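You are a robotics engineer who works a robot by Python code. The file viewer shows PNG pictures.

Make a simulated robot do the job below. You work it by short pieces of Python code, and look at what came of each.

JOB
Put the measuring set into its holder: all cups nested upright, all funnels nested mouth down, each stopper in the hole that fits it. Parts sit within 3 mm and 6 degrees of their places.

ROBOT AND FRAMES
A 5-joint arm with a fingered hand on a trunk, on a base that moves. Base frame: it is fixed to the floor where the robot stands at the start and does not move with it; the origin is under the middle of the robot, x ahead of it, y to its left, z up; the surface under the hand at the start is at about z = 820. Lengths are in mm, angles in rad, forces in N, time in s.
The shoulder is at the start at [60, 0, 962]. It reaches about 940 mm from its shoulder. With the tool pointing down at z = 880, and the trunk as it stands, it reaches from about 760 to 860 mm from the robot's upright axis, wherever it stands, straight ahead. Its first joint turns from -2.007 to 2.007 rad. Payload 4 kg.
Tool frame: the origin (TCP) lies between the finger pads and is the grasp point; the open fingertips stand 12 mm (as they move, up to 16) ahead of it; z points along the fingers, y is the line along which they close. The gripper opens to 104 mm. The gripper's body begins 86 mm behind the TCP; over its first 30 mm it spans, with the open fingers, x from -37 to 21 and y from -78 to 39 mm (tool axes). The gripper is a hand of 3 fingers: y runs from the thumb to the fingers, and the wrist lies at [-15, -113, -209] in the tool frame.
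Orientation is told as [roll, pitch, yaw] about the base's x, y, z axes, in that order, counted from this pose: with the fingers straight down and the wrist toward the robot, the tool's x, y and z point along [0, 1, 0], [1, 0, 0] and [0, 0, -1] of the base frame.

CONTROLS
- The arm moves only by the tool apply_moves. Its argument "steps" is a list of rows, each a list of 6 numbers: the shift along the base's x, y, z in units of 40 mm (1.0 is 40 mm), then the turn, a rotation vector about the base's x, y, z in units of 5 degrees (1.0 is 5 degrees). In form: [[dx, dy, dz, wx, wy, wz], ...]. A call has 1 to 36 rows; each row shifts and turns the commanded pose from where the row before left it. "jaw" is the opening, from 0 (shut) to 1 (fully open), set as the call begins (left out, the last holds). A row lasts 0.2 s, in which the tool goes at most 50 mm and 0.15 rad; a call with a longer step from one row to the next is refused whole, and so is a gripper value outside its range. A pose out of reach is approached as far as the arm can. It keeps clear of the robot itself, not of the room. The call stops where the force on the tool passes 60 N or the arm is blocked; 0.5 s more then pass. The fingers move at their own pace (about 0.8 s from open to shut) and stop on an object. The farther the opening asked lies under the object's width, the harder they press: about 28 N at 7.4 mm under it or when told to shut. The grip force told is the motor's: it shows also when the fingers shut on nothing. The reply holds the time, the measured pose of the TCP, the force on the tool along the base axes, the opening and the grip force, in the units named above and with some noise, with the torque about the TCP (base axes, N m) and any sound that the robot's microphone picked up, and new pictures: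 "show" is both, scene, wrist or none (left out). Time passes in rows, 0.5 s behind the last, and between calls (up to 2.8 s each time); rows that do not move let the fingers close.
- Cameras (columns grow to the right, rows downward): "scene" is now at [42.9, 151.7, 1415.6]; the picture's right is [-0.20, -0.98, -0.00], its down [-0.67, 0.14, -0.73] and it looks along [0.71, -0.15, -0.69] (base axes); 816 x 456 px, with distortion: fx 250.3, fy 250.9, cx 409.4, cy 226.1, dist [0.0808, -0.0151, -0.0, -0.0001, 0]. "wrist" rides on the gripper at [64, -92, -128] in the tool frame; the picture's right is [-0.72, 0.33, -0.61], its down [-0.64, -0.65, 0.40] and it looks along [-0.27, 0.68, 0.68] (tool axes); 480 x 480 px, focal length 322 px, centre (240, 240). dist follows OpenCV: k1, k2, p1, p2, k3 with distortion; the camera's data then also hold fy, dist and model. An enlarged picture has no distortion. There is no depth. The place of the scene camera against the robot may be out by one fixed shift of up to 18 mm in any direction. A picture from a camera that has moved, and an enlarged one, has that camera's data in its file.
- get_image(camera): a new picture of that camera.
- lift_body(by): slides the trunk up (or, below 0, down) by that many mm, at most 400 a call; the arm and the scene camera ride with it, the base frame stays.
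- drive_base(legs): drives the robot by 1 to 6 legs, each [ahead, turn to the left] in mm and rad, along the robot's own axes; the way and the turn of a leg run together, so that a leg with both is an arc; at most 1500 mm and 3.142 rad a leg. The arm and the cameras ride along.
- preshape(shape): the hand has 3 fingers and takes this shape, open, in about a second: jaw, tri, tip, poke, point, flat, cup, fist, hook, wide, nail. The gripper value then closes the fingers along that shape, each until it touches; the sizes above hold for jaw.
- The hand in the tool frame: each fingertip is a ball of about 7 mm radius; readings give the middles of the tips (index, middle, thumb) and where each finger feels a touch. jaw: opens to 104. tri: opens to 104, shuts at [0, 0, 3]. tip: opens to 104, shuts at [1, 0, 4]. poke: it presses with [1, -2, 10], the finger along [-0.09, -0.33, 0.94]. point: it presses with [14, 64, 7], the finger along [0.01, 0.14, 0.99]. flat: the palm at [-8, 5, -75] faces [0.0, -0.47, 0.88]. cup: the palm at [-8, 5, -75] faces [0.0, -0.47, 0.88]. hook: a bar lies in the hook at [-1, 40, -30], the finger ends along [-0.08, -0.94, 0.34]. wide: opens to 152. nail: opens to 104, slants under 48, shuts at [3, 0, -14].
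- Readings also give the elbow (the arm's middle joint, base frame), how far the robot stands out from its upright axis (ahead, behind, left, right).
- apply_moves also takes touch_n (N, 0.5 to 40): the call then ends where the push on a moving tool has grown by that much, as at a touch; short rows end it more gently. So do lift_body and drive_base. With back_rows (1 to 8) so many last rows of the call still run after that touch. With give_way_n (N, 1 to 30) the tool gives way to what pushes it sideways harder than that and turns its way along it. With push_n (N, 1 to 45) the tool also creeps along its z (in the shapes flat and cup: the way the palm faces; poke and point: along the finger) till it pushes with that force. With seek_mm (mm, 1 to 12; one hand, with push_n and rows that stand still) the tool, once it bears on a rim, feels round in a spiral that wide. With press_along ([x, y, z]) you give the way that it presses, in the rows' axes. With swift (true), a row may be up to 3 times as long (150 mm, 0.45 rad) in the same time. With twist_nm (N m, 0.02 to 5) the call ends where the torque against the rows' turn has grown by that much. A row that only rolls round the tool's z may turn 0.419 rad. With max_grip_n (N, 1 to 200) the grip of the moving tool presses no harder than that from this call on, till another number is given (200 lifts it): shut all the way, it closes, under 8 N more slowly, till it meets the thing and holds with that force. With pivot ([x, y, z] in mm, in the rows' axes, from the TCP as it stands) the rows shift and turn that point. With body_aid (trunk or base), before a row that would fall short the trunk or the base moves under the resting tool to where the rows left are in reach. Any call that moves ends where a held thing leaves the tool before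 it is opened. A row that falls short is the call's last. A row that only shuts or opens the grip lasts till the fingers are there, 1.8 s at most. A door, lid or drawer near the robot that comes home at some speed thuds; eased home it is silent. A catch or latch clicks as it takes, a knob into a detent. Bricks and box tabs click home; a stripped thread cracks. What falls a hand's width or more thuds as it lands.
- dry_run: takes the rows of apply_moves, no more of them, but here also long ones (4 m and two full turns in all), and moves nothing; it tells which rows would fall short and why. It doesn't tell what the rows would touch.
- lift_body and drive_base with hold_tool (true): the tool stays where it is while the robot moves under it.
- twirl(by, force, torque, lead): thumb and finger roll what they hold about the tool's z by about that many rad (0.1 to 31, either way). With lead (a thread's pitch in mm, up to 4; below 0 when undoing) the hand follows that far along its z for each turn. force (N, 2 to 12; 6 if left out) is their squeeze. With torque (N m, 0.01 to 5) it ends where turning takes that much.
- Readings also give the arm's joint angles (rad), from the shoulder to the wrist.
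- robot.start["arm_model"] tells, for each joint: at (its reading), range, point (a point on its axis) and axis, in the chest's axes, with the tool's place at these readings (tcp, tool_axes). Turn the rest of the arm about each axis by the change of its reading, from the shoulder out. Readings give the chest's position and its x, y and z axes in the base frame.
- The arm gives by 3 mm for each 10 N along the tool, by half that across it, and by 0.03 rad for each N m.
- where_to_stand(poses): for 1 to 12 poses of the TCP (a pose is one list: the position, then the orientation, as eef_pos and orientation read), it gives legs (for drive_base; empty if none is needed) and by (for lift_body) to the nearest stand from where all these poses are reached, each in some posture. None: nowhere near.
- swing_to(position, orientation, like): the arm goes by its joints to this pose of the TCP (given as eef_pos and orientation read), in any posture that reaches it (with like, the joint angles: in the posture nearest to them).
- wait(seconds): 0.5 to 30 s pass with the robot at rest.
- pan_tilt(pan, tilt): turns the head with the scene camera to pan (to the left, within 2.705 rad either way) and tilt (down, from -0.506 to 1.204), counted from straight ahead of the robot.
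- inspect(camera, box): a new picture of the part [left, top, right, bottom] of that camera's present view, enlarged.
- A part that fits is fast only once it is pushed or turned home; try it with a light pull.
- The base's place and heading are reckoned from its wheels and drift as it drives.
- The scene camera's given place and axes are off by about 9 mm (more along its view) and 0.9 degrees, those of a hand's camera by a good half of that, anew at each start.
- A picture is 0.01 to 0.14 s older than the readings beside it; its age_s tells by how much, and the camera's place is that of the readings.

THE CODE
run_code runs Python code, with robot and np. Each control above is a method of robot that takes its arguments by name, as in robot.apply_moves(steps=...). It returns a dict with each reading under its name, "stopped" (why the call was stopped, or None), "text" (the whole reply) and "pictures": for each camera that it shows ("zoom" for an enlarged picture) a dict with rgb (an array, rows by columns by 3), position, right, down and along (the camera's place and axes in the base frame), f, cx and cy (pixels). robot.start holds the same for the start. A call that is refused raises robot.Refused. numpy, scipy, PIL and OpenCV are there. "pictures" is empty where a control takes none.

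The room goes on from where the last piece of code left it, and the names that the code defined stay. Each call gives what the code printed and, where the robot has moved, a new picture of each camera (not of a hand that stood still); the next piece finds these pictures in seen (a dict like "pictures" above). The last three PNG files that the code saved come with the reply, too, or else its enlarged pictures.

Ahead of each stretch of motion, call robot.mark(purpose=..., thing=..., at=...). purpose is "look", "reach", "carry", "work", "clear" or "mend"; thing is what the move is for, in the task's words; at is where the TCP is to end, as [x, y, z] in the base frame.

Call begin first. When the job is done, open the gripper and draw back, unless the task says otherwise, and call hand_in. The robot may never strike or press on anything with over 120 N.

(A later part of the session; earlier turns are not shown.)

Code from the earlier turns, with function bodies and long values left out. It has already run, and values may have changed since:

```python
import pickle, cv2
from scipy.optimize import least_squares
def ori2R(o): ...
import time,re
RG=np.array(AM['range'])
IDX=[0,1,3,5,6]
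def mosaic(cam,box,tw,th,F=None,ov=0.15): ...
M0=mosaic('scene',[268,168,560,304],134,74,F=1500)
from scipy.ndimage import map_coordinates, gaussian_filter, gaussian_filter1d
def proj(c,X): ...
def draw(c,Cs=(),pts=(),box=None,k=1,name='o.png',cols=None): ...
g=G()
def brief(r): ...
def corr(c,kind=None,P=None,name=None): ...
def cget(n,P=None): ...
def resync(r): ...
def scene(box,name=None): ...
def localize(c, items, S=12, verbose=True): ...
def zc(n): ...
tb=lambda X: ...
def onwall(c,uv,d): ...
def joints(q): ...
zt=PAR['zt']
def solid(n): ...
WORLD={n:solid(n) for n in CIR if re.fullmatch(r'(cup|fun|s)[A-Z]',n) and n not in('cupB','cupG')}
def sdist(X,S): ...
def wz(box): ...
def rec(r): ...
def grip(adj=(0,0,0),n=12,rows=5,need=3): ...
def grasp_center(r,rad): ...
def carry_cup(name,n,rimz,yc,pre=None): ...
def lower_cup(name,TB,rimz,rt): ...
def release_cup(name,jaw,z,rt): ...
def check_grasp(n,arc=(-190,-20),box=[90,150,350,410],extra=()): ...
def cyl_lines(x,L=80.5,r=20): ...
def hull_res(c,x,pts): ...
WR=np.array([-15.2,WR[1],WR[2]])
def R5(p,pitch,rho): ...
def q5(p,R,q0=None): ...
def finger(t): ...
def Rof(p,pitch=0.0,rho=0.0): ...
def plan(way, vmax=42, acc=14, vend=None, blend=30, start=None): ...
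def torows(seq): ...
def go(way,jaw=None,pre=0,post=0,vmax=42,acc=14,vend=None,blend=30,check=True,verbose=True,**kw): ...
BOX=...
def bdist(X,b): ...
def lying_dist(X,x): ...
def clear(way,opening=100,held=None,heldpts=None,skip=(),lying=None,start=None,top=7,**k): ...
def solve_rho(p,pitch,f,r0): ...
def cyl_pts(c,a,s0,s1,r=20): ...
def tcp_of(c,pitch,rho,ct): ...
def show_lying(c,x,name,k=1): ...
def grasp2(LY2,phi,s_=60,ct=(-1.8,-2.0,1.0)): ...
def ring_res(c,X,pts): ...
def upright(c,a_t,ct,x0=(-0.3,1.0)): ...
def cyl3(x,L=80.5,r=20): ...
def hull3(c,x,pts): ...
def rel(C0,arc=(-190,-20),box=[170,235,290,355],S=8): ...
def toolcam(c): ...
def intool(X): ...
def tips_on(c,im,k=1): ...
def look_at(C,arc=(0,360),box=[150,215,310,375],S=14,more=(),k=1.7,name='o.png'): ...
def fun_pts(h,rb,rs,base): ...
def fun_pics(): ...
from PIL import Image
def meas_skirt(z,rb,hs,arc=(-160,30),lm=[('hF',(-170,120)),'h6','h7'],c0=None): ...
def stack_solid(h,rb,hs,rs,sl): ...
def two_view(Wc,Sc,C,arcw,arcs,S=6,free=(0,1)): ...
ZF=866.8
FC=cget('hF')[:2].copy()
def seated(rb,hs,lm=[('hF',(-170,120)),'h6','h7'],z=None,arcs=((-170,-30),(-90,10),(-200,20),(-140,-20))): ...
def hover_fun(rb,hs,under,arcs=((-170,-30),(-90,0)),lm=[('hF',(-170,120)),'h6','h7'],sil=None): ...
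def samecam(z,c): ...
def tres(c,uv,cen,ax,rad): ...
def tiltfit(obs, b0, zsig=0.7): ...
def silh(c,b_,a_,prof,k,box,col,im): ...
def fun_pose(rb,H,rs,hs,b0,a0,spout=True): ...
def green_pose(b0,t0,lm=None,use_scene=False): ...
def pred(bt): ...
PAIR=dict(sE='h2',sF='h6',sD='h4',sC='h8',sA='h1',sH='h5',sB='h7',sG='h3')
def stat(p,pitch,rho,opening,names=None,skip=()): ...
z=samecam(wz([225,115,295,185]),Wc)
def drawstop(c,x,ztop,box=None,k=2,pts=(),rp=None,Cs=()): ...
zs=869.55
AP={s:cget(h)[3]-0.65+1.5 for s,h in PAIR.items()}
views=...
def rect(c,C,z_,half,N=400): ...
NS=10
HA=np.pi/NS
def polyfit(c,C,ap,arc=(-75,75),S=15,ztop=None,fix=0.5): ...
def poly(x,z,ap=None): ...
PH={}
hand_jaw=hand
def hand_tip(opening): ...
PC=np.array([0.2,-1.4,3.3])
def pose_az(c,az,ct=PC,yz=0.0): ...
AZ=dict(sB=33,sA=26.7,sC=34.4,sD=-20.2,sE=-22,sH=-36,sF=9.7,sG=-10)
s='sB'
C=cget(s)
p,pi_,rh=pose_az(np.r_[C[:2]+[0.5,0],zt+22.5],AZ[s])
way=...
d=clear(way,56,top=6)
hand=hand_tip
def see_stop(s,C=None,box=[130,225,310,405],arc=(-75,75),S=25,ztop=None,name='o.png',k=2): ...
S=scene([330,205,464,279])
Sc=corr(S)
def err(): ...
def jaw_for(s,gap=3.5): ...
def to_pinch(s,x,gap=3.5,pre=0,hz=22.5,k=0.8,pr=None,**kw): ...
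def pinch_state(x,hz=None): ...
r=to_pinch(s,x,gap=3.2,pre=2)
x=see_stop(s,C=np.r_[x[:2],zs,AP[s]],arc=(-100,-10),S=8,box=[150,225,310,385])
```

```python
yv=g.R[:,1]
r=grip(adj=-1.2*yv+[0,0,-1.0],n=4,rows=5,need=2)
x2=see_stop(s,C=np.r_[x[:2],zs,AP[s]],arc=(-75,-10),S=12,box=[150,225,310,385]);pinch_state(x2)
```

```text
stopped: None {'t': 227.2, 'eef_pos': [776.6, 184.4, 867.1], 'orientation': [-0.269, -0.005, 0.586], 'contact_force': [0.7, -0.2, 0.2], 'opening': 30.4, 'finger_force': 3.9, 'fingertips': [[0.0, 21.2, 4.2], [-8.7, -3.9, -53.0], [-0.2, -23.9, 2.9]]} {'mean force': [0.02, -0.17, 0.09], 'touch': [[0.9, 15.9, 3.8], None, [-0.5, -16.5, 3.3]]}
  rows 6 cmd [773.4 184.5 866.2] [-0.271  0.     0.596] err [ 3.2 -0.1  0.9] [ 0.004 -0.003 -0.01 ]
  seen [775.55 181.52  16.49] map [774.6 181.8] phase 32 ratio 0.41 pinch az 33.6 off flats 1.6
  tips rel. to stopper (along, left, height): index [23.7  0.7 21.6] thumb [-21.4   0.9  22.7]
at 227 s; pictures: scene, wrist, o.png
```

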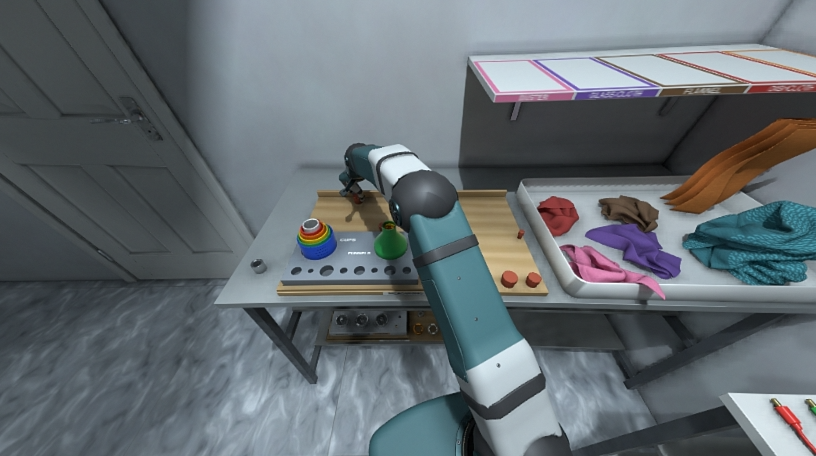

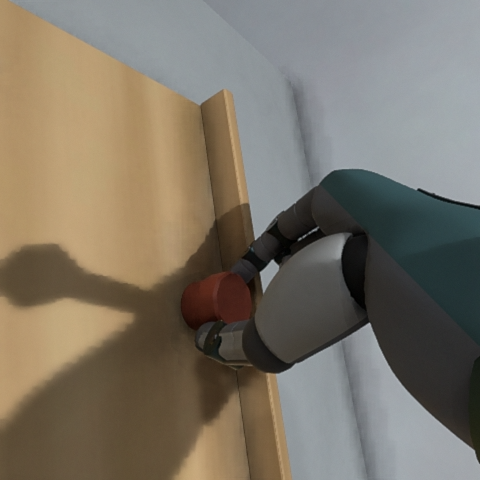

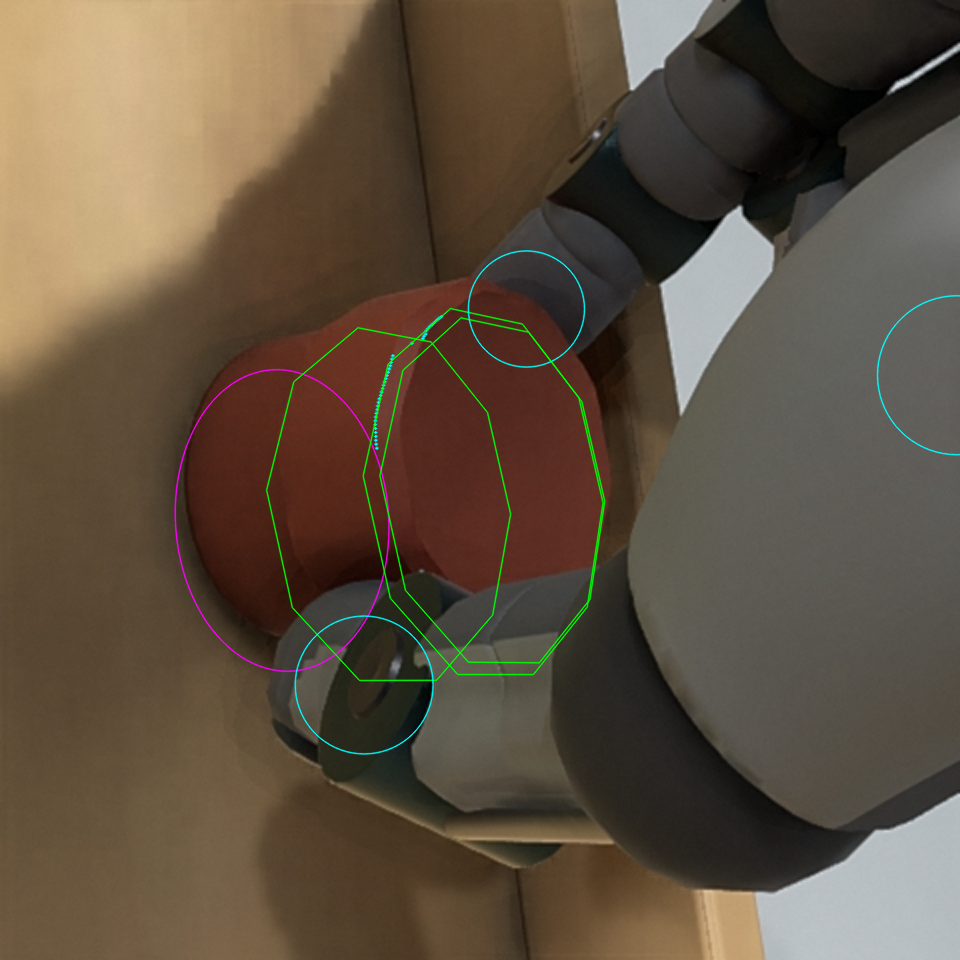

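```python
SHP=dict(dap=0.0,dr=1.5,hb=15.0,c1=1.3,c2=1.0,H=28.0)
def frame(t):
    a=np.r_[t,1.];a/=np.linalg.norm(a);u=np.cross([0,1,0],a);u/=np.linalg.norm(u);return np.c_[u,np.cross(a,u),a]
def stop_hulls(c,x,ap,sh=None):
    sh=sh or SHP;F=frame(x[3:5]);ap=ap+sh['dap'];rp=ap-sh['dap']-sh['dr']
    th=x[5]+HA+np.arange(NS)*2*HA;ring=lambda R,h,th:np.c_[R*np.cos(th),R*np.sin(th),np.full(len(th),h)]
    R=ap/np.cos(HA);t2=np.linspace(0,2*np.pi,48,endpoint=False)
    A=np.r_[ring(R,sh['hb'],th),ring(R,sh['H']-sh['c1'],th),ring(R-sh['c1'],sh['H'],th)]
    B=np.r_[ring(rp-sh['c2'],0,t2),ring(rp,sh['c2'],t2),ring(rp,sh['hb'],t2)]
    out=[]
    for P_ in(A,B):
        uv=proj(c,P_@F.T+x[:3]);i=cv2.convexHull(uv.astype(np.float32),returnPoints=False)[:,0];out.append(uv[i])
    return out
def sd_poly(P_,q):
    E=np.roll(P_,-1,0)-P_;L=np.linalg.norm(E,axis=1)+1e-9;N=np.c_[E[:,1],-E[:,0]]/L[:,None];N*=np.sign(((P_-P_.mean(0))*N).sum(1))[:,None]
    return ((q[:,None]-P_[None])*N[None]).sum(2).max(1)
def stop_res(c,q,x,ap,sh=None):
    A,B=stop_hulls(c,x,ap,sh);return np.minimum(sd_poly(A,q),sd_poly(B,q))*((x[:3]-c['position'])@c['along'])/c['f']
def red_outline(c,x,ap,step=2,occl=None):
    ppm=c['f']/((x[:3]-c['position'])@c['along']);A,B=stop_hulls(c,x,ap);allp=np.r_[A,B];m=int(7*ppm)
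    l,t=np.maximum(allp.min(0).astype(int)-m,0);r_,b=allp.max(0).astype(int)+m
    im=gaussian_filter(c['rgb'][t:b,l:r_].astype(np.float32),(0.8,0.8,0));red=(im[...,0]-im[...,1])/(im[...,0]+im[...,1]+8)
    msk=(red>0.26).astype(np.uint8);msk=cv2.morphologyEx(msk,cv2.MORPH_OPEN,np.ones((3,3),np.uint8));n,lab=cv2.connectedComponents(msk)
    mod=np.zeros_like(msk);[cv2.fillConvexPoly(mod,(P_-[l,t]).astype(np.int32),1) for P_ in(A,B)]
    keep=[k for k in range(1,n) if (mod[lab==k]).mean()>0.5 and (lab==k).sum()>4*ppm**2]
    msk=np.isin(lab,keep).astype(np.uint8);cs,_=cv2.findContours(msk,cv2.RETR_EXTERNAL,cv2.CHAIN_APPROX_NONE)
    sm=gaussian_filter(msk.astype(np.float32),2);gy,gx=np.gradient(sm);out=[];s_=np.arange(-3.5,3.51,0.25)
    for P_ in np.concatenate([k[::step,0] for k in cs]):
        nv=-np.array([gx[P_[1],P_[0]],gy[P_[1],P_[0]]]);nv/=np.linalg.norm(nv)+1e-9;qq=P_+np.outer(s_,nv)
        if qq.min()<1 or (qq.max(0)>[im.shape[1]-2,im.shape[0]-2]).any(): continue
        pr=np.stack([map_coordinates(im[...,k],[qq[:,1],qq[:,0]],order=1) for k in range(3)],1);d=pr[-1]-pr[0];w=(pr-pr[0])@d/(d@d+1e-9)
        i=np.argmax(w>0.5)
        if i>0: out.append(P_+[l,t]+nv*(s_[i-1]+0.25*(0.5-w[i-1])/(w[i]-w[i-1])))
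    return np.array(out)
def draw_stop(c,x,ap,q=None,Cs=(),half=None,N=700):
    ppm=c['f']/((x[:3]-c['position'])@c['along']);cen=proj(c,x[:3]+[0,0,10])[0];half=(half or ap+24)*ppm;box=np.array([max(cen[0]-half,0),max(cen[1]-half,0),cen[0]+half,cen[1]+half]).astype(int);k=N/(2*half)
    im=draw(c,Cs,box=box,k=k,name=None)
    for P_ in stop_hulls(c,x,ap): cv2.polylines(im,[(((P_-box[:2]+0.5)*k-0.5)*16).astype(np.int32)],True,(0,255,0),1,cv2.LINE_AA,4)
    if q is not None:
        for P_ in(q-box[:2]+0.5)*k-0.5: cv2.circle(im,(int(P_[0]*16),int(P_[1]*16)),14,(0,255,255),-1,cv2.LINE_AA,4)
    o=np.zeros((N,N,3),np.uint8);h,w=min(N,im.shape[0]),min(N,im.shape[1]);o[:h,:w]=im[:h,:w];return o
data=[('sB',z),('sA',corr(views['W6'])),('sD',corr(views['W3'])),('sG',corr(views['Sn'])),('sH',corr(views['Sn'])),('sF',corr(views['Sn']))]
X0=[np.r_[cget(s_)[:2]+0.5,zt,0,0,np.radians(PH[s_])] for s_,c in data];Q=[red_outline(c,x_,AP[s_]) for (s_,c),x_ in zip(data,X0)]
keys=list(SHP)
def f(v):
    sh=dict(zip(keys,v[:6]));o=[]
    for i,((s_,c),x_,q) in enumerate(zip(data,X0,Q)):
        xx=x_.copy();xx[:2]=v[6+2*i:8+2*i];o.append(stop_res(c,q,xx,AP[s_],sh))
    return np.concatenate(o)
sol=least_squares(f,np.r_[list(SHP.values()),np.concatenate([x_[:2] for x_ in X0])],loss='cauchy',f_scale=0.15,diff_step=None)
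print(dict(zip(keys,sol.x[:6].round(2))),np.median(np.abs(sol.fun)));SHP=dict(zip(keys,sol.x[:6]))
ims=[]
for i,((s_,c),x_,q) in enumerate(zip(data,X0,Q)):
    x_[:2]=sol.x[6+2*i:8+2*i];print(s_,(x_[:2]-cget(s_)[:2]).round(2));ims.append(draw_stop(c,x_,AP[s_],q,half=AP[s_]+14,N=520))
Image.fromarray(np.vstack([np.hstack(ims[:3]),np.hstack(ims[3:])])).save('o.png')
```

```text
{'dap': -0.06, 'dr': 1.65, 'hb': 15.45, 'c1': 1.05, 'c2': 0.0, 'H': 28.76} 0.08031488012968374
sB [-0.34  0.48]
sA [0.22 1.03]
sD [0.44 0.59]
sG [-0.1  -0.11]
sH [ 0.02 -0.11]
sF [ 0.3  -0.29]
at 227 s; pictures: o.png
```

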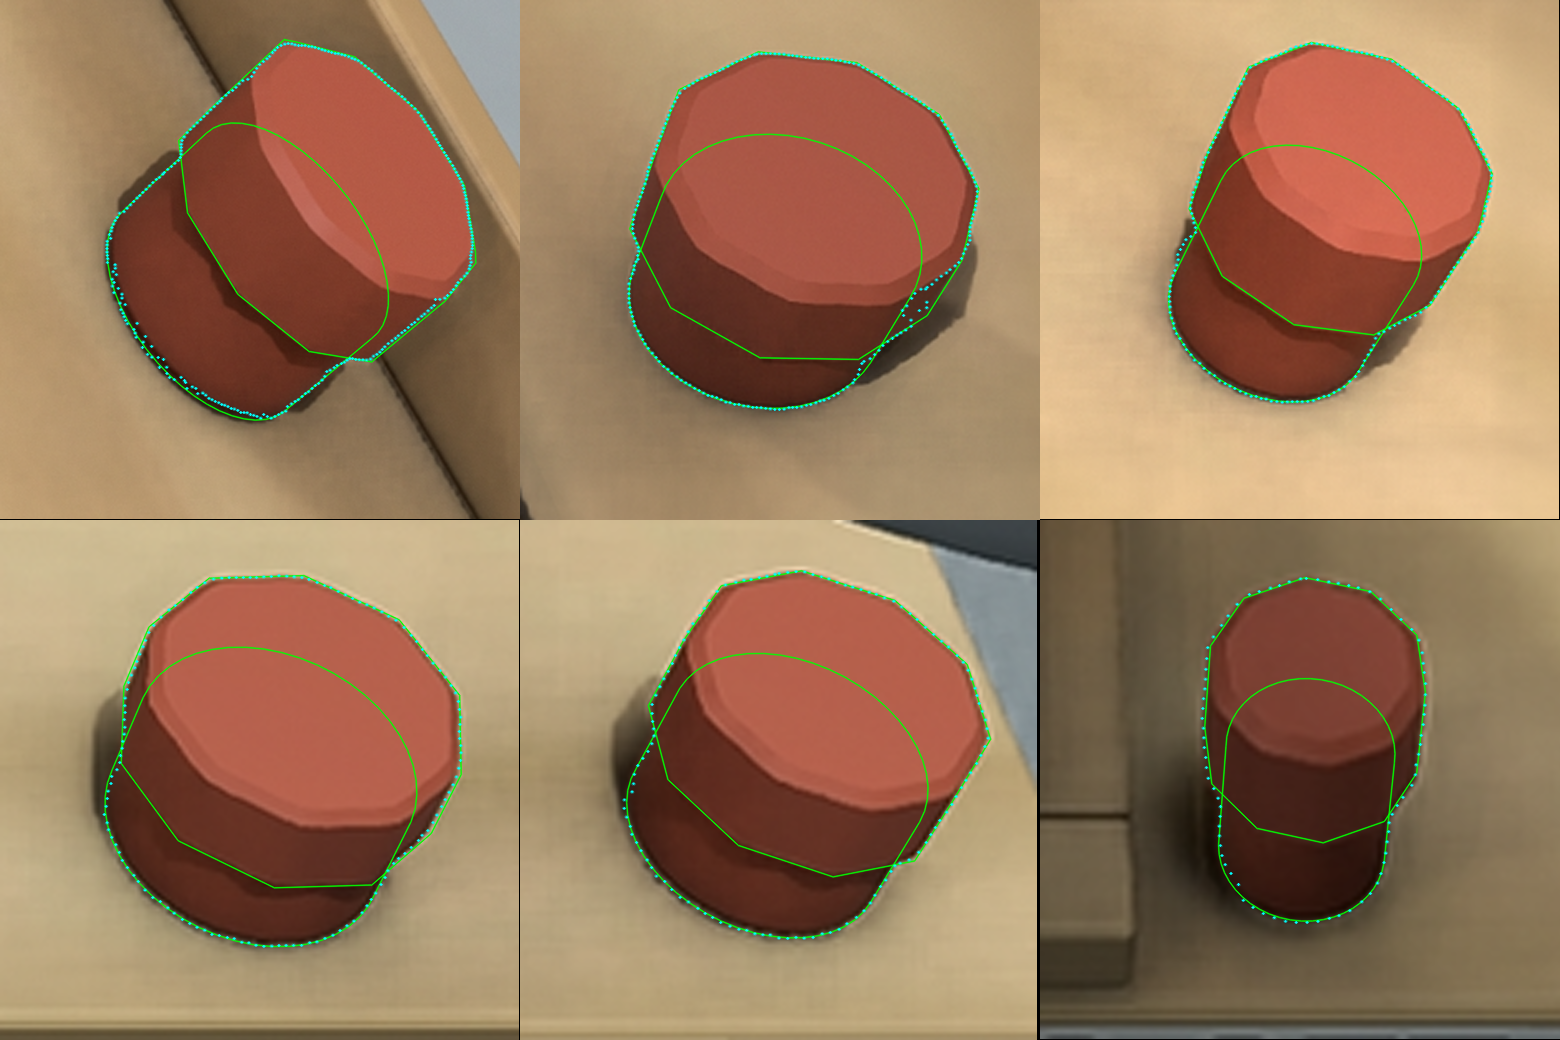

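```python
def thumb_mask(c,q,pose=None):
    l=g.log[-1];pe,Re=pose or (np.array(l['eef_pos']),ori2R(l['orientation']));T=np.array(l['fingertips'][2]);t=-T[1]
    ch=[(T+[0,0,1],9.5),(np.array([T[0],-(t*.75+14),-16]),11.5),(np.array([0,-(t*.45+28),-42]),15),(np.array([0,-52,-72]),22)]
    ok=np.ones(len(q),bool)
    for (a,ra),(b,rb) in zip(ch[:-1],ch[1:]):
        for u in np.linspace(0,1,8):
            X=pe+Re@(a+u*(b-a));rr=(ra+u*(rb-ra))*c['f']/np.linalg.norm(X-c['position'])*1.03;ok&=np.linalg.norm(q-proj(c,X),axis=1)>rr
    return q[ok]
def fit_stop(cams,x0,ap,sig=(4,4,0.5,0.06,0.06,0.2),name='o.png',Cs=(),mask=True,verbose=True):
    x=np.array(x0,float);x0=x.copy();sig=np.array(sig);Q=[]
    for c in cams:
        q=red_outline(c,x,ap);Q.append(thumb_mask(c,q) if mask else q)
    wt=[1/np.sqrt(max(len(q)/25,1)) for q in Q]
    for fs in(1.5,0.5,0.2):
        def f(v):
            o=[]
            for c,q,w in zip(cams,Q,wt):
                e=stop_res(c,q,v,ap)/fs;o.append(np.sign(e)*np.sqrt(np.log1p(e*e))*fs/0.15*w)
            return np.r_[np.concatenate(o),(v-x0)/sig]
        s_=least_squares(f,x,x_scale=[1,1,1,.03,.03,.1],diff_step=None);x=s_.x
    sd=np.sqrt(np.diag(np.linalg.inv(s_.jac.T@s_.jac)))
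    if verbose: print('  stopper base',x[:3].round(2),'tilt',np.degrees(x[3:5]).round(1),'phase %.1f'%(np.degrees(x[5])%36),'sd',sd[:3].round(2),np.degrees(sd[3:]).round(1),'n',[len(q) for q in Q])
    if name: Image.fromarray(np.hstack([draw_stop(c,x,ap,q,Cs) for c,q in zip(cams,Q)])).save(name)
    return x
def on_tray(s,x0=None,box=[140,225,310,395],tilt=0.001,name='o.png'):
    ct=toolcam(wz(box));x0=np.r_[cget(s)[:2],zt,0,0,np.radians(PH[s])] if x0 is None else np.r_[x0[:2],zt,0,0,x0[5]]
    x=fit_stop([ct],x0,AP[s],sig=(4,4,0.7,tilt,tilt,0.15),name=name);l=g.log[-1];y=ori2R(l['orientation'])[:,1];az=np.degrees(np.arctan2(y[1],y[0]))
    print('  off flats %.1f'%((az-np.degrees(x[5])+18)%36-18),'base in tool',intool(x).round(1));pinch_state(x);return x
x=on_tray('sB',np.r_[776.5,183,zt,0,0,np.radians(28)],tilt=0.05)
```

```text
stopper base [777.91 184.18 841.07] tilt [-0.5 -0.3] phase 26.5 sd [0.38 0.11 0.27] [1.2 0.4 1.7] n [225]
  off flats 7.0 base in tool [ 6.   0.8 25.3]
  tips rel. to stopper (along, left, height): index [20.3 -0.2 21.6] thumb [-24.9  -0.1  22.7]
at 227 s; pictures: o.png
```

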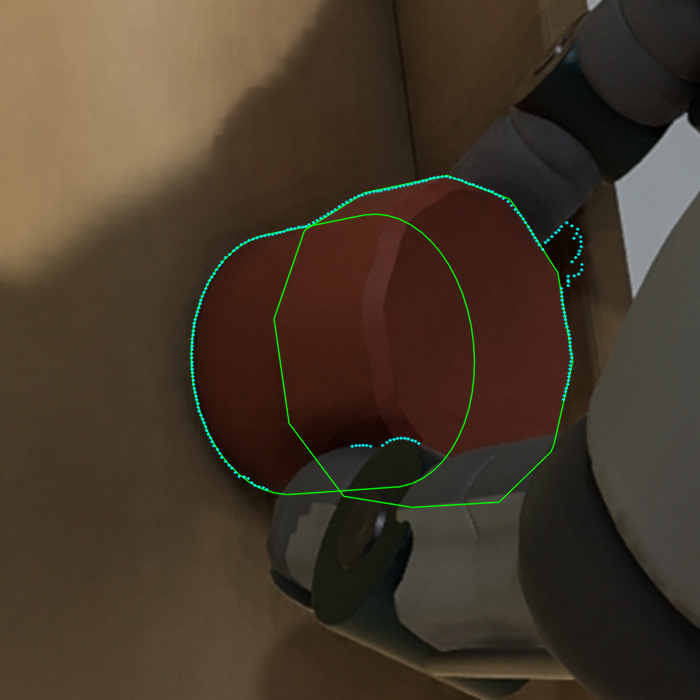

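```python
def in_hand(x):
    l=g.log[-1];pe,Re=np.array(l['eef_pos']),ori2R(l['orientation']);F=frame(x[3:5]);return Re.T@(x[:3]-pe),Re.T@F[:,2],Re.T@F@[np.cos(x[5]),np.sin(x[5]),0]
def from_hand(hd):
    l=g.log[-1];pe,Re=np.array(l['eef_pos']),ori2R(l['orientation']);a=Re@hd[1];t=a[:2]/a[2];n=frame(t).T@Re@hd[2];return np.r_[pe+Re@hd[0],t,np.arctan2(n[1],n[0])]
def carry_way(s,hd,via,bias=(-0.8,1.2,0.5),hov=3.0,pr=None):
    pi_,rh=pr or (g.pitch,g.rho);H=cget(PAIR[s]);T=lambda c:tcp_of(np.array(c,float),pi_,rh,hd[0])
    way=[[*T(v[:3]),pi_,v[3],rh] for v in via];top=np.r_[H[:2],via[-1][2]]+bias
    return way+[[*T(top),pi_,8,rh],[*T(np.r_[H[:2],H[2]+hov]+bias),pi_,0,rh]]
def held_pts(s,hd): return np.r_[cyl_pts(hd[0],hd[1],0,15,AP[s]-1.6),cyl_pts(hd[0],hd[1],15,29,AP[s]*1.05)]
def hole_view(s,hd,lm=None,name='o.png',scene_too=True):
    h=PAIR[s];i=int(h[1]);lm=lm or [f'h{j}' for j in(i-2,i-1,i+1,i+2) if 1<=j<=8 and f'h{j}' not in FILLED]
    W=mosaic('wrist',[0,130,320,480],160,160,F=900);c0=corr(W)
    vis=[]
    for n in lm:
        nn=n if isinstance(n,str) else n[0];uv=proj(c0,cget(nn)[:3])[0]
        if 0<uv[0]<W['rgb'].shape[1] and 0<uv[1]<W['rgb'].shape[0]: vis.append(n)
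    Wc=localize(W,vis+[(h,(-70,25))]);cz=samecam(wz([150,240,290,380]),Wc);cams=[cz]
    if scene_too:
        uv=SUV(cget(h)[:3]);S=scene([uv[0]-67,uv[1]-45,uv[0]+67,uv[1]+29]);Sc=scorr(S);cams.append(Sc)
    # start from the in-hand pose, put into the localised camera's frame
    x0=from_hand(hd);ct=toolcam(cz);A=np.c_[ct['right'],ct['down'],ct['along']];B=np.c_[cz['right'],cz['down'],cz['along']];x0[:3]=cz['position']+B@A.T@(x0[:3]-ct['position'])
    print('  predicted',x0[:3].round(2),np.degrees(x0[3:5]).round(1))
    x=fit_stop(cams,x0,AP[s],sig=(2,2,0.5,0.05,0.05,0.1),name=name,Cs=[cget(h)]);print('  hole',cget(h)[:3].round(2),'offset',(x[:3]-cget(h)[:3]).round(2));return x,x0,cams
def SUV(X):
    c=robot.start['pictures']['scene'] if 'pictures' in robot.start else seen['scene'];c=SCN[0]
    d=X-c['position'];w=d@c['along'];u=np.array([d@c['right'],d@c['down']])/w;r2=u@u;return u*(1+0.0808*r2-0.0151*r2*r2)*250.5+[409.4,226.1]
SCN=[M0];scorr=corr;FILLED=set()
hd=in_hand(x);WORLD.pop('sB',None)
way=carry_way('sB',hd,[(772,184,880,18),(545,204,880,40),(468,186,880,30)])
d=clear(way,33,heldpts=held_pts('sB',hd),vmax=30,acc=9,top=10)
```

```text
clearance {'held/tray': -1.5, 'held/holder': 3.6, 'finger/lip': 6.3, 'held/lip': 10.3, 'tip/tray': 14.0, 'held/stack': 16.8, 'tip/holder': 19.0, 'tip/stack': 20.1, 'finger/nest': 20.1, 'held/strip': 23.6} rows 18 joint margin [1.54 0.13 0.12 1.45 2.57]
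at 227 s; pictures: none, as the robot has not moved
```

```python
s='sB'
robot.mark(purpose='carry',thing='stopper (30 mm)',at=[float(way[-1][0]),float(way[-1][1]),float(way[-1][2]-18)])
r=go(way,vmax=30,acc=9)
x,x0,cams=hole_view(s,hd)
```

```text
stopped: None {'t': 231.3, 'eef_pos': [434.0, 119.9, 901.3], 'orientation': [-0.273, -0.001, 0.653], 'contact_force': [-0.3, 0.1, -0.1], 'opening': 30.8, 'finger_force': 3.6, 'fingertips': [[0.0, 21.2, 4.2], [-8.8, -3.6, -54.0], [-0.2, -23.9, 2.9]]} {'touch': [[1.7, 17.0, 4.1], None, [-0.4, -16.8, 3.0]]}
  rows 18 cmd [432.5 120.3 900.3] [-0.271  0.     0.656] err [ 1.5 -0.4  1. ] [-0.001 -0.002 -0.003]
   lm h5 [-0.6 -1.5  0.  -0. ] 120 0.08
   lm h6 [-0.6 -1.5  0.  -0. ] 120 0.22
   lm h8 [-0.6 -1.6  0.   0. ] 120 0.12
   lm h7 [-0.3 -1.7  0.   0.2] 29 0.2
   pose corr [-0.07 -1.39  0.65] [0.0007 0.0002 0.0003]
  predicted [434.71 118.86 875.97] [-0.5 -0. ]
  stopper base [435.45 118.83 875.26] tilt [-0.4 -1.2] phase 30.4 sd [0.26 0.05 0.23] [0.9 0.3 1.5] n [228, 68]
  hole [434.54 118.81 870.76] offset [0.91 0.02 4.5 ]
at 231 s; pictures: scene, wrist, o.png
```

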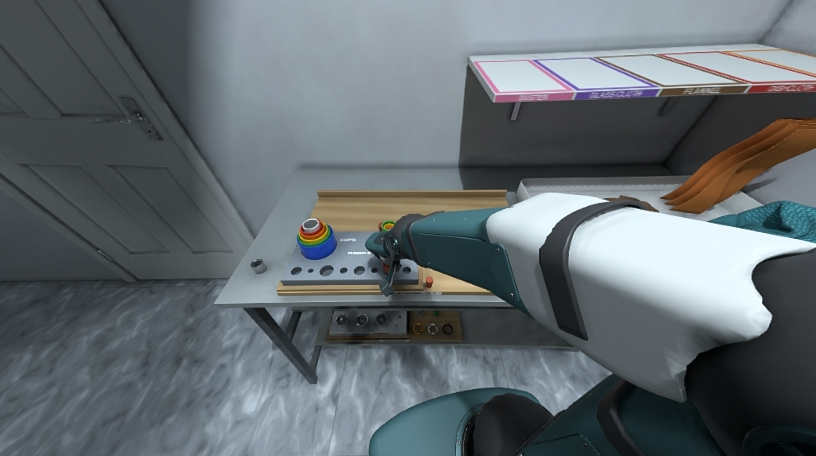

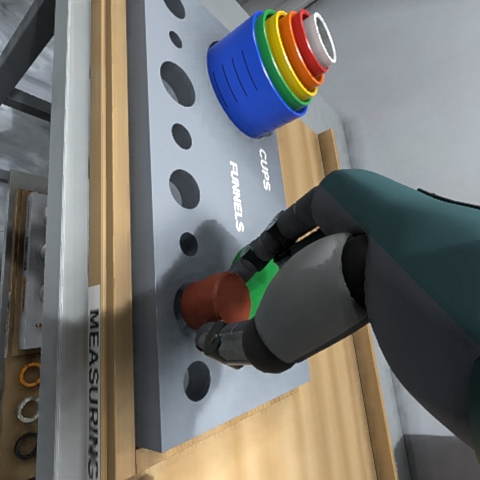

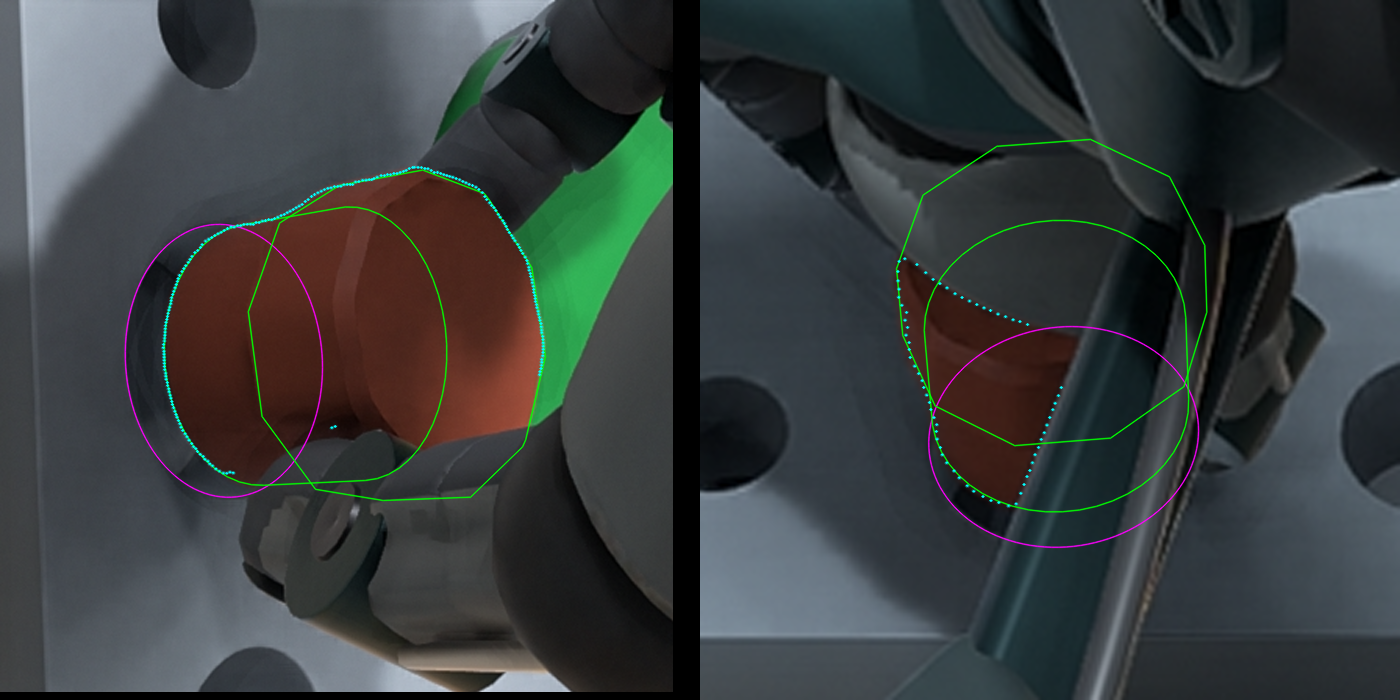

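```python
def insert(dxy,h,depth=15.4,touch=2.0,extra=1.0):
    q=g.p+[dxy[0],dxy[1],0];z0=g.p[2]
    way=[[q[0],q[1],z0-min(h*0.45,2.0),g.pitch,0.5,g.rho],[q[0],q[1],z0-h-depth-extra,g.pitch,0,g.rho]]
    r=go(way,touch_n=touch,acc=2.5,vmax=4.5,vend=2);print('  went down',round(z0-g.p[2],1),'of',round(h+depth,1));return r
def seat_view(s,hd,name='o.png'):
    h=PAIR[s];i=int(h[1]);lm=[f'h{j}' for j in(i-2,i-1,i+1,i+2) if 1<=j<=8 and f'h{j}' not in FILLED]
    cz=toolcam(wz([140,225,310,395]));x0=from_hand(hd);H=cget(h);print('  base by readings, from hole',(x0[:3]-H[:3]).round(1))
    uv=SUV(H[:3]);Sc=scorr(scene([uv[0]-67,uv[1]-45,uv[0]+67,uv[1]+29]))
    xs=np.r_[H[:2],H[2]-SHP['hb'],0,0,x0[5]]
    Image.fromarray(np.hstack([draw_stop(cz,x0,AP[s],None,[H]),draw_stop(Sc,xs,AP[s],None,[H])])).save(name)
r=insert((-0.55,0),4.8)
seat_view(s,hd)
```

```text
stopped: stopped in row 4: the force on the tool changed by as much as was asked; the commanded pose now lies on the row's line, as far along as the tool got {'t': 232.6, 'eef_pos': [433.2, 119.2, 895.1], 'orientation': [-0.272, -0.001, 0.654], 'contact_force': [1.0, -0.2, 0.8], 'opening': 30.7, 'finger_force': 4.2, 'fingertips': [[0.3, 22.7, 4.2], [-9.0, -3.8, -55.3], [-0.4, -21.8, 3.0]]} {'touch': [[0.6, 19.1, 2.6], None, [0.2, -16.3, 2.3]]}
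  rows 7 cmd [431.9 120.3 895.1] [-0.271  0.     0.657] err [ 1.3 -1.1  0. ] [-0.    -0.002 -0.003]
  went down 5.2 of 20.2
  base by readings, from hole [-0.1  0.1 -1.7]
at 233 s; pictures: scene, wrist, o.png
```

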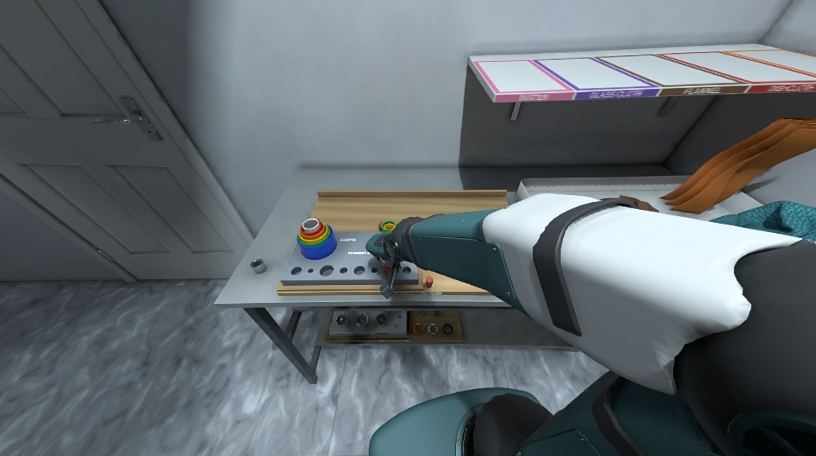

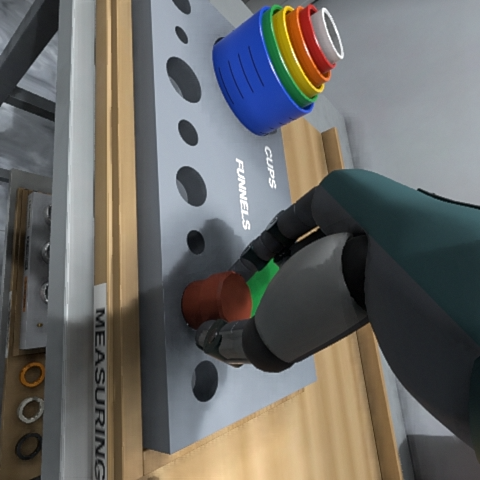

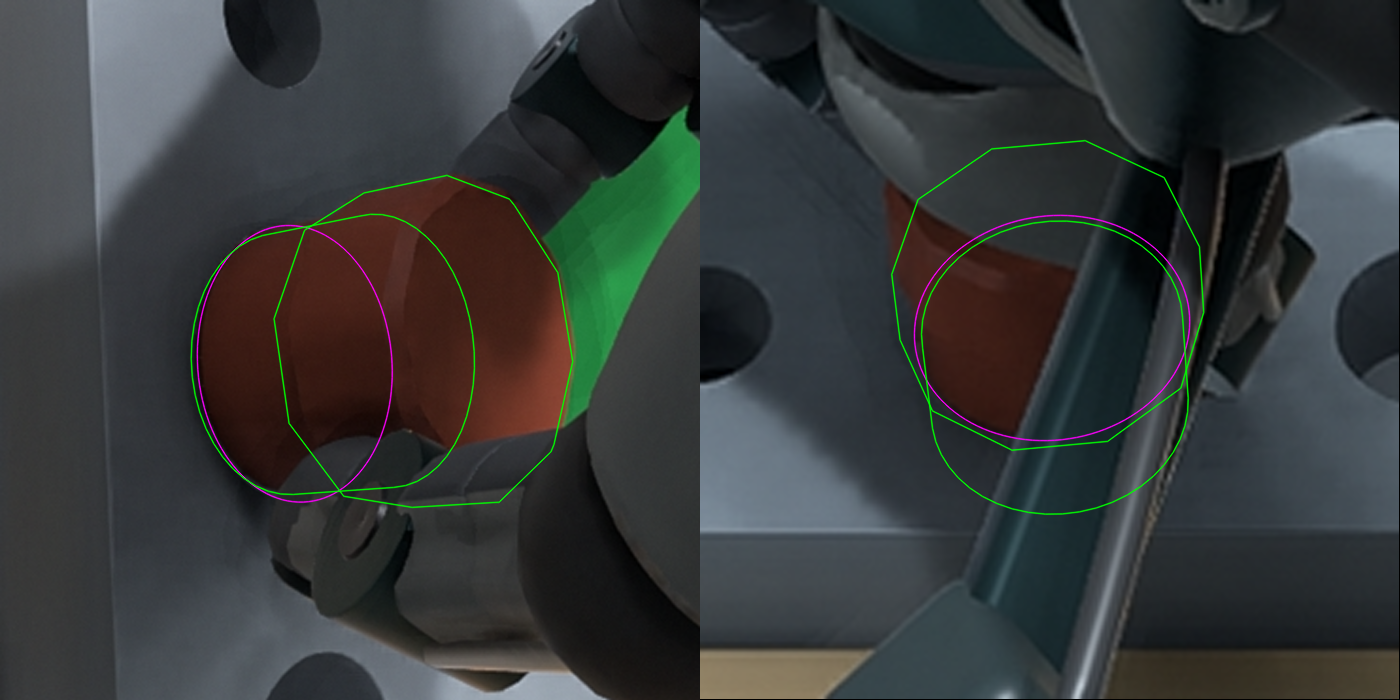

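```python
x,x0,cams=hole_view(s,hd)
print(g.last['text'][:400])
H=cget('h7');c=cams[0];cen=proj(c,H[:3])[0]
im=draw(c,[],box=[cen[0]-140,cen[1]-150,cen[0]+100,cen[1]+150],k=3.3,name=None);Image.fromarray((255*(im/255.)**0.5).astype(np.uint8)).save('o2.png')
c=cams[1];cen=proj(c,H[:3])[0]
im=draw(c,[],box=[cen[0]-55,cen[1]-55,cen[0]+30,cen[1]+45],k=9,name=None);Image.fromarray((255*(im/255.)**0.5).astype(np.uint8)).save('o3.png')
```

```text
lm h5 [ 0.5 -0.8  0.  -0. ] 120 0.08
   lm h6 [ 0.6 -0.8  0.  -0. ] 120 0.21
   lm h8 [ 0.8 -1.   0.   0. ] 120 0.16
   lm h7 [-0.2  0.1  0.  -1.4] 31 0.34
   pose corr [-0.66 -0.66 -0.26] [0.0003 0.0001 0.0015]
  predicted [434.42 118.84 869.65] [-0.4 -0.1]
  stopper base [434.75 119.3  869.58] tilt [ 3.2 -2.2] phase 6.3 sd [0.2  0.03 0.21] [0.  0.  1.2] n [236, 67]
  hole [434.54 118.81 870.76] offset [ 0.21  0.49 -1.18]
t: 232.6
eef_pos: [433.2, 119.2, 895.1]
orientation: [-0.272, -0.001, 0.654]
contact_force: [1.0, -0.2, 0.8]
ft_torque: [0.0, 0.02, 0.0]
opening: 30.7
finger_force: 4.2
shape: tip
fingertips: [[0.3, 22.7, 4.2], [-9.0, -3.8, -55.3], [-0.4, -21.8, 3.0]]
touch: [[0.6, 19.1, 2.6], -, [0.2, -16.3, 2.3]]
joint angles: [-0.311, -0.18, 0.0, 2.457, 0.0, 0.169, -0.435]
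elbow: [36.5, -9.1, 1305.2]
joints all
at 233 s; pictures: o.png, o2.png, o3.png
```

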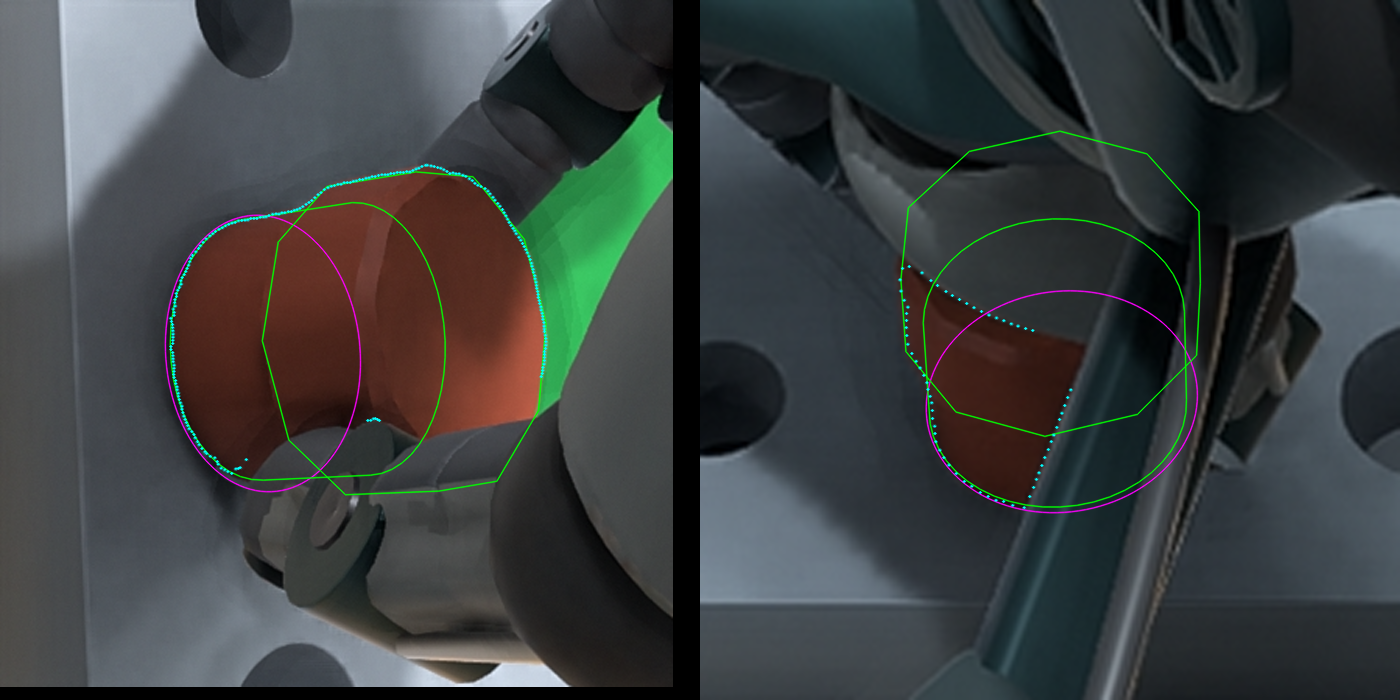

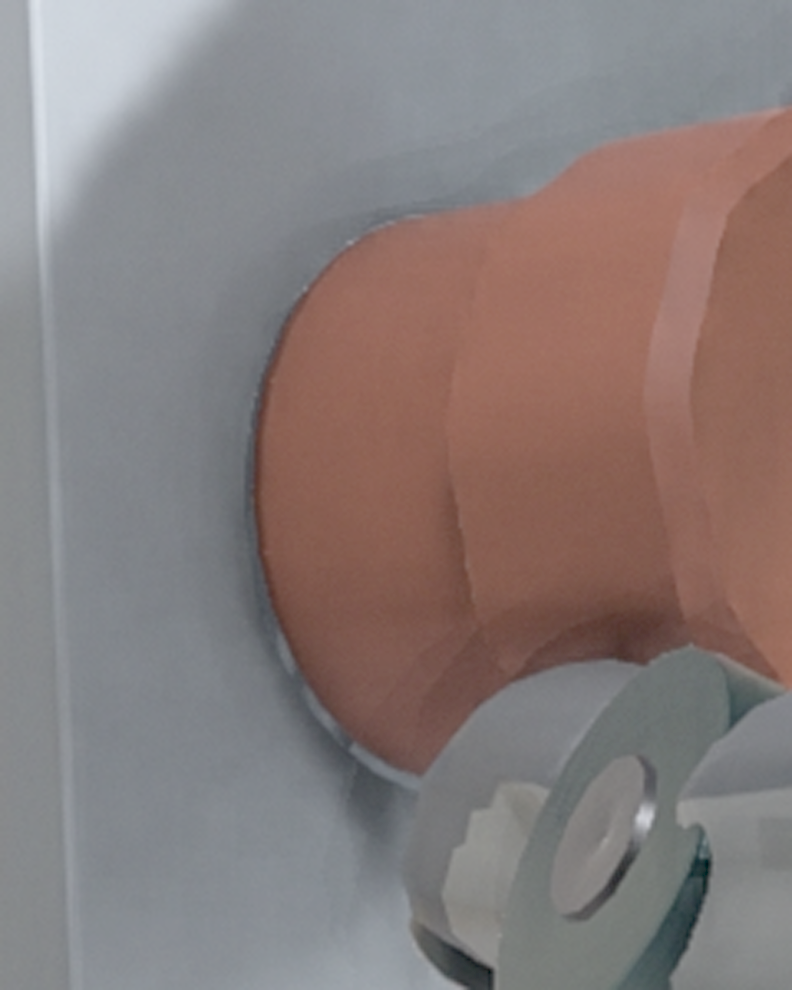

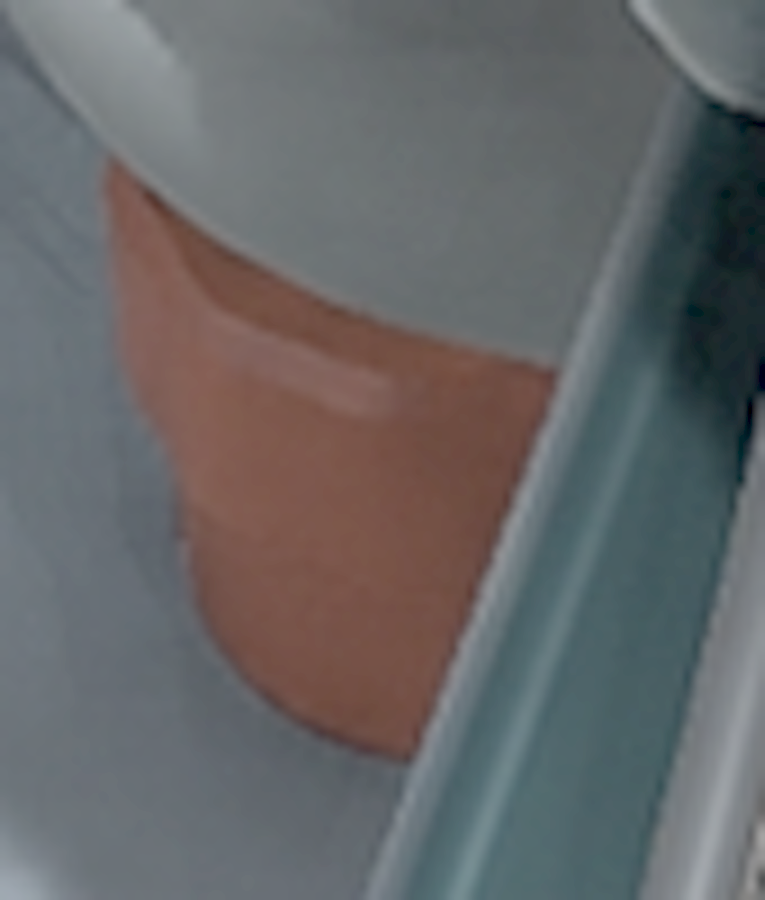

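```python
for dz in(0,1.0):
    xi=x0.copy();xi[2]+=dz;xi[3:5]=[0.03,-0.03];xi[5]=np.radians(66.4-36)+round((x0[5]-np.radians(30.4))/(2*HA))*2*HA
    x=fit_stop(cams[:1],xi,AP[s],sig=(2,2,0.3,0.06,0.06,0.03),Cs=[cget('h7')]);print((x[:3]-cget('h7')[:3]).round(2),'pinch point',(x[:2]+22*x[3:5]-cget('h7')[:2]).round(2))
```

```text
stopper base [434.77 119.3  869.44] tilt [ 4.1 -1.9] phase 31.1 sd [0.   0.01 0.1 ] [0.7 0.2 1.2] n [236]
[ 0.23  0.49 -1.32] pinch point [ 1.82 -0.23]
  stopper base [433.93 119.39 870.14] tilt [ 4.8 -2.3] phase 31.3 sd [0.22 0.03 0.2 ] [0.2 0.2 1.2] n [236]
[-0.62  0.58 -0.62] pinch point [ 1.21 -0.31]
at 233 s; pictures: o.png
```

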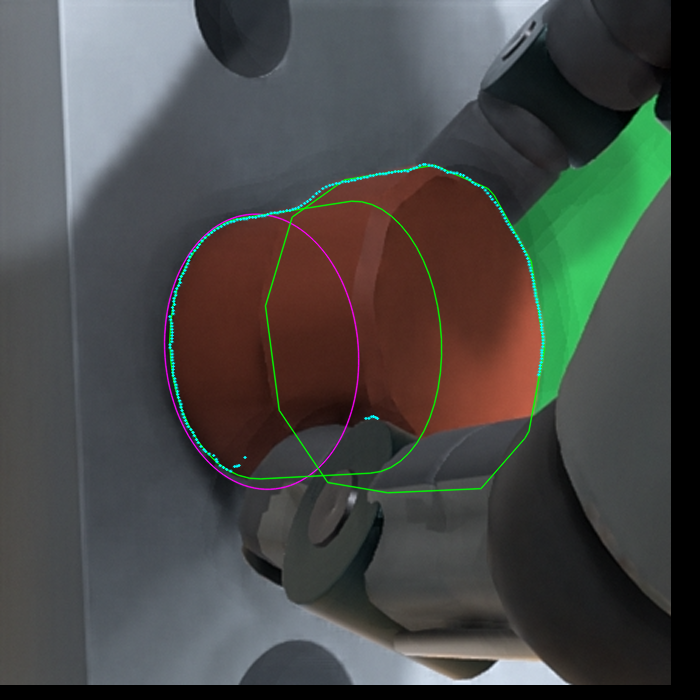

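```python
def rows_rel(ds,**kw):
    seq=[];p=g.p.copy()
    for d in ds: p=p+np.array(d,float);seq.append((p,g.pitch,g.rho))
    start=g.p.copy();r=robot.apply_moves(steps=torows(seq),**kw);e=np.array(r['eef_pos']);g.p=seq[-1][0]
    if r['stopped']:
        m=re.search(r'row (\d+)',r['stopped']);k=int(m.group(1)) if m else len(seq);a=([(start,)]+seq)[k-1][0];dd=seq[k-1][0]-a
        g.p=a+dd*((e-a)@dd)/(dd@dd) if "row's line" in r['stopped'] and dd@dd>1e-9 else e
    g.R=Rof(g.p,g.pitch,g.rho)
    if r['stopped'] and "row's line" not in r['stopped']: g.R=ori2R(r['orientation'])
    rec(r);brief(r);print('  moved',(g.p-start).round(1),'err',err().round(1));return r
r=rows_rel([(0.5,-0.35,0.6),(0.7,-0.45,0),(0,0,-2),(0,0,-3),(-0.7,0.15,-3.5),(-0.7,0.15,-3.5),(0,0,-2),(0,0,-1.5)],touch_n=2.2)
seat_view(s,hd)
```

```text
stopped: stopped in row 8: the force on the tool changed by as much as was asked; the commanded pose now lies on the row's line, as far along as the tool got {'t': 234.9, 'eef_pos': [433.1, 118.7, 883.1], 'orientation': [-0.272, -0.003, 0.654], 'contact_force': [1.3, -0.6, 0.5], 'opening': 31.0, 'finger_force': 3.6, 'fingertips': [[0.3, 22.7, 4.2], [-9.0, -3.8, -55.3], [-0.4, -21.8, 3.0]]} {'touch': [[0.6, 18.3, 3.6], None, [1.3, -17.9, 5.0]]}
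  moved [ -0.2  -0.5 -12. ] err [ 1.4 -1.1  0. ]
  base by readings, from hole [ -0.1  -0.3 -13.7]
at 235 s; pictures: scene, wrist, o.png
```

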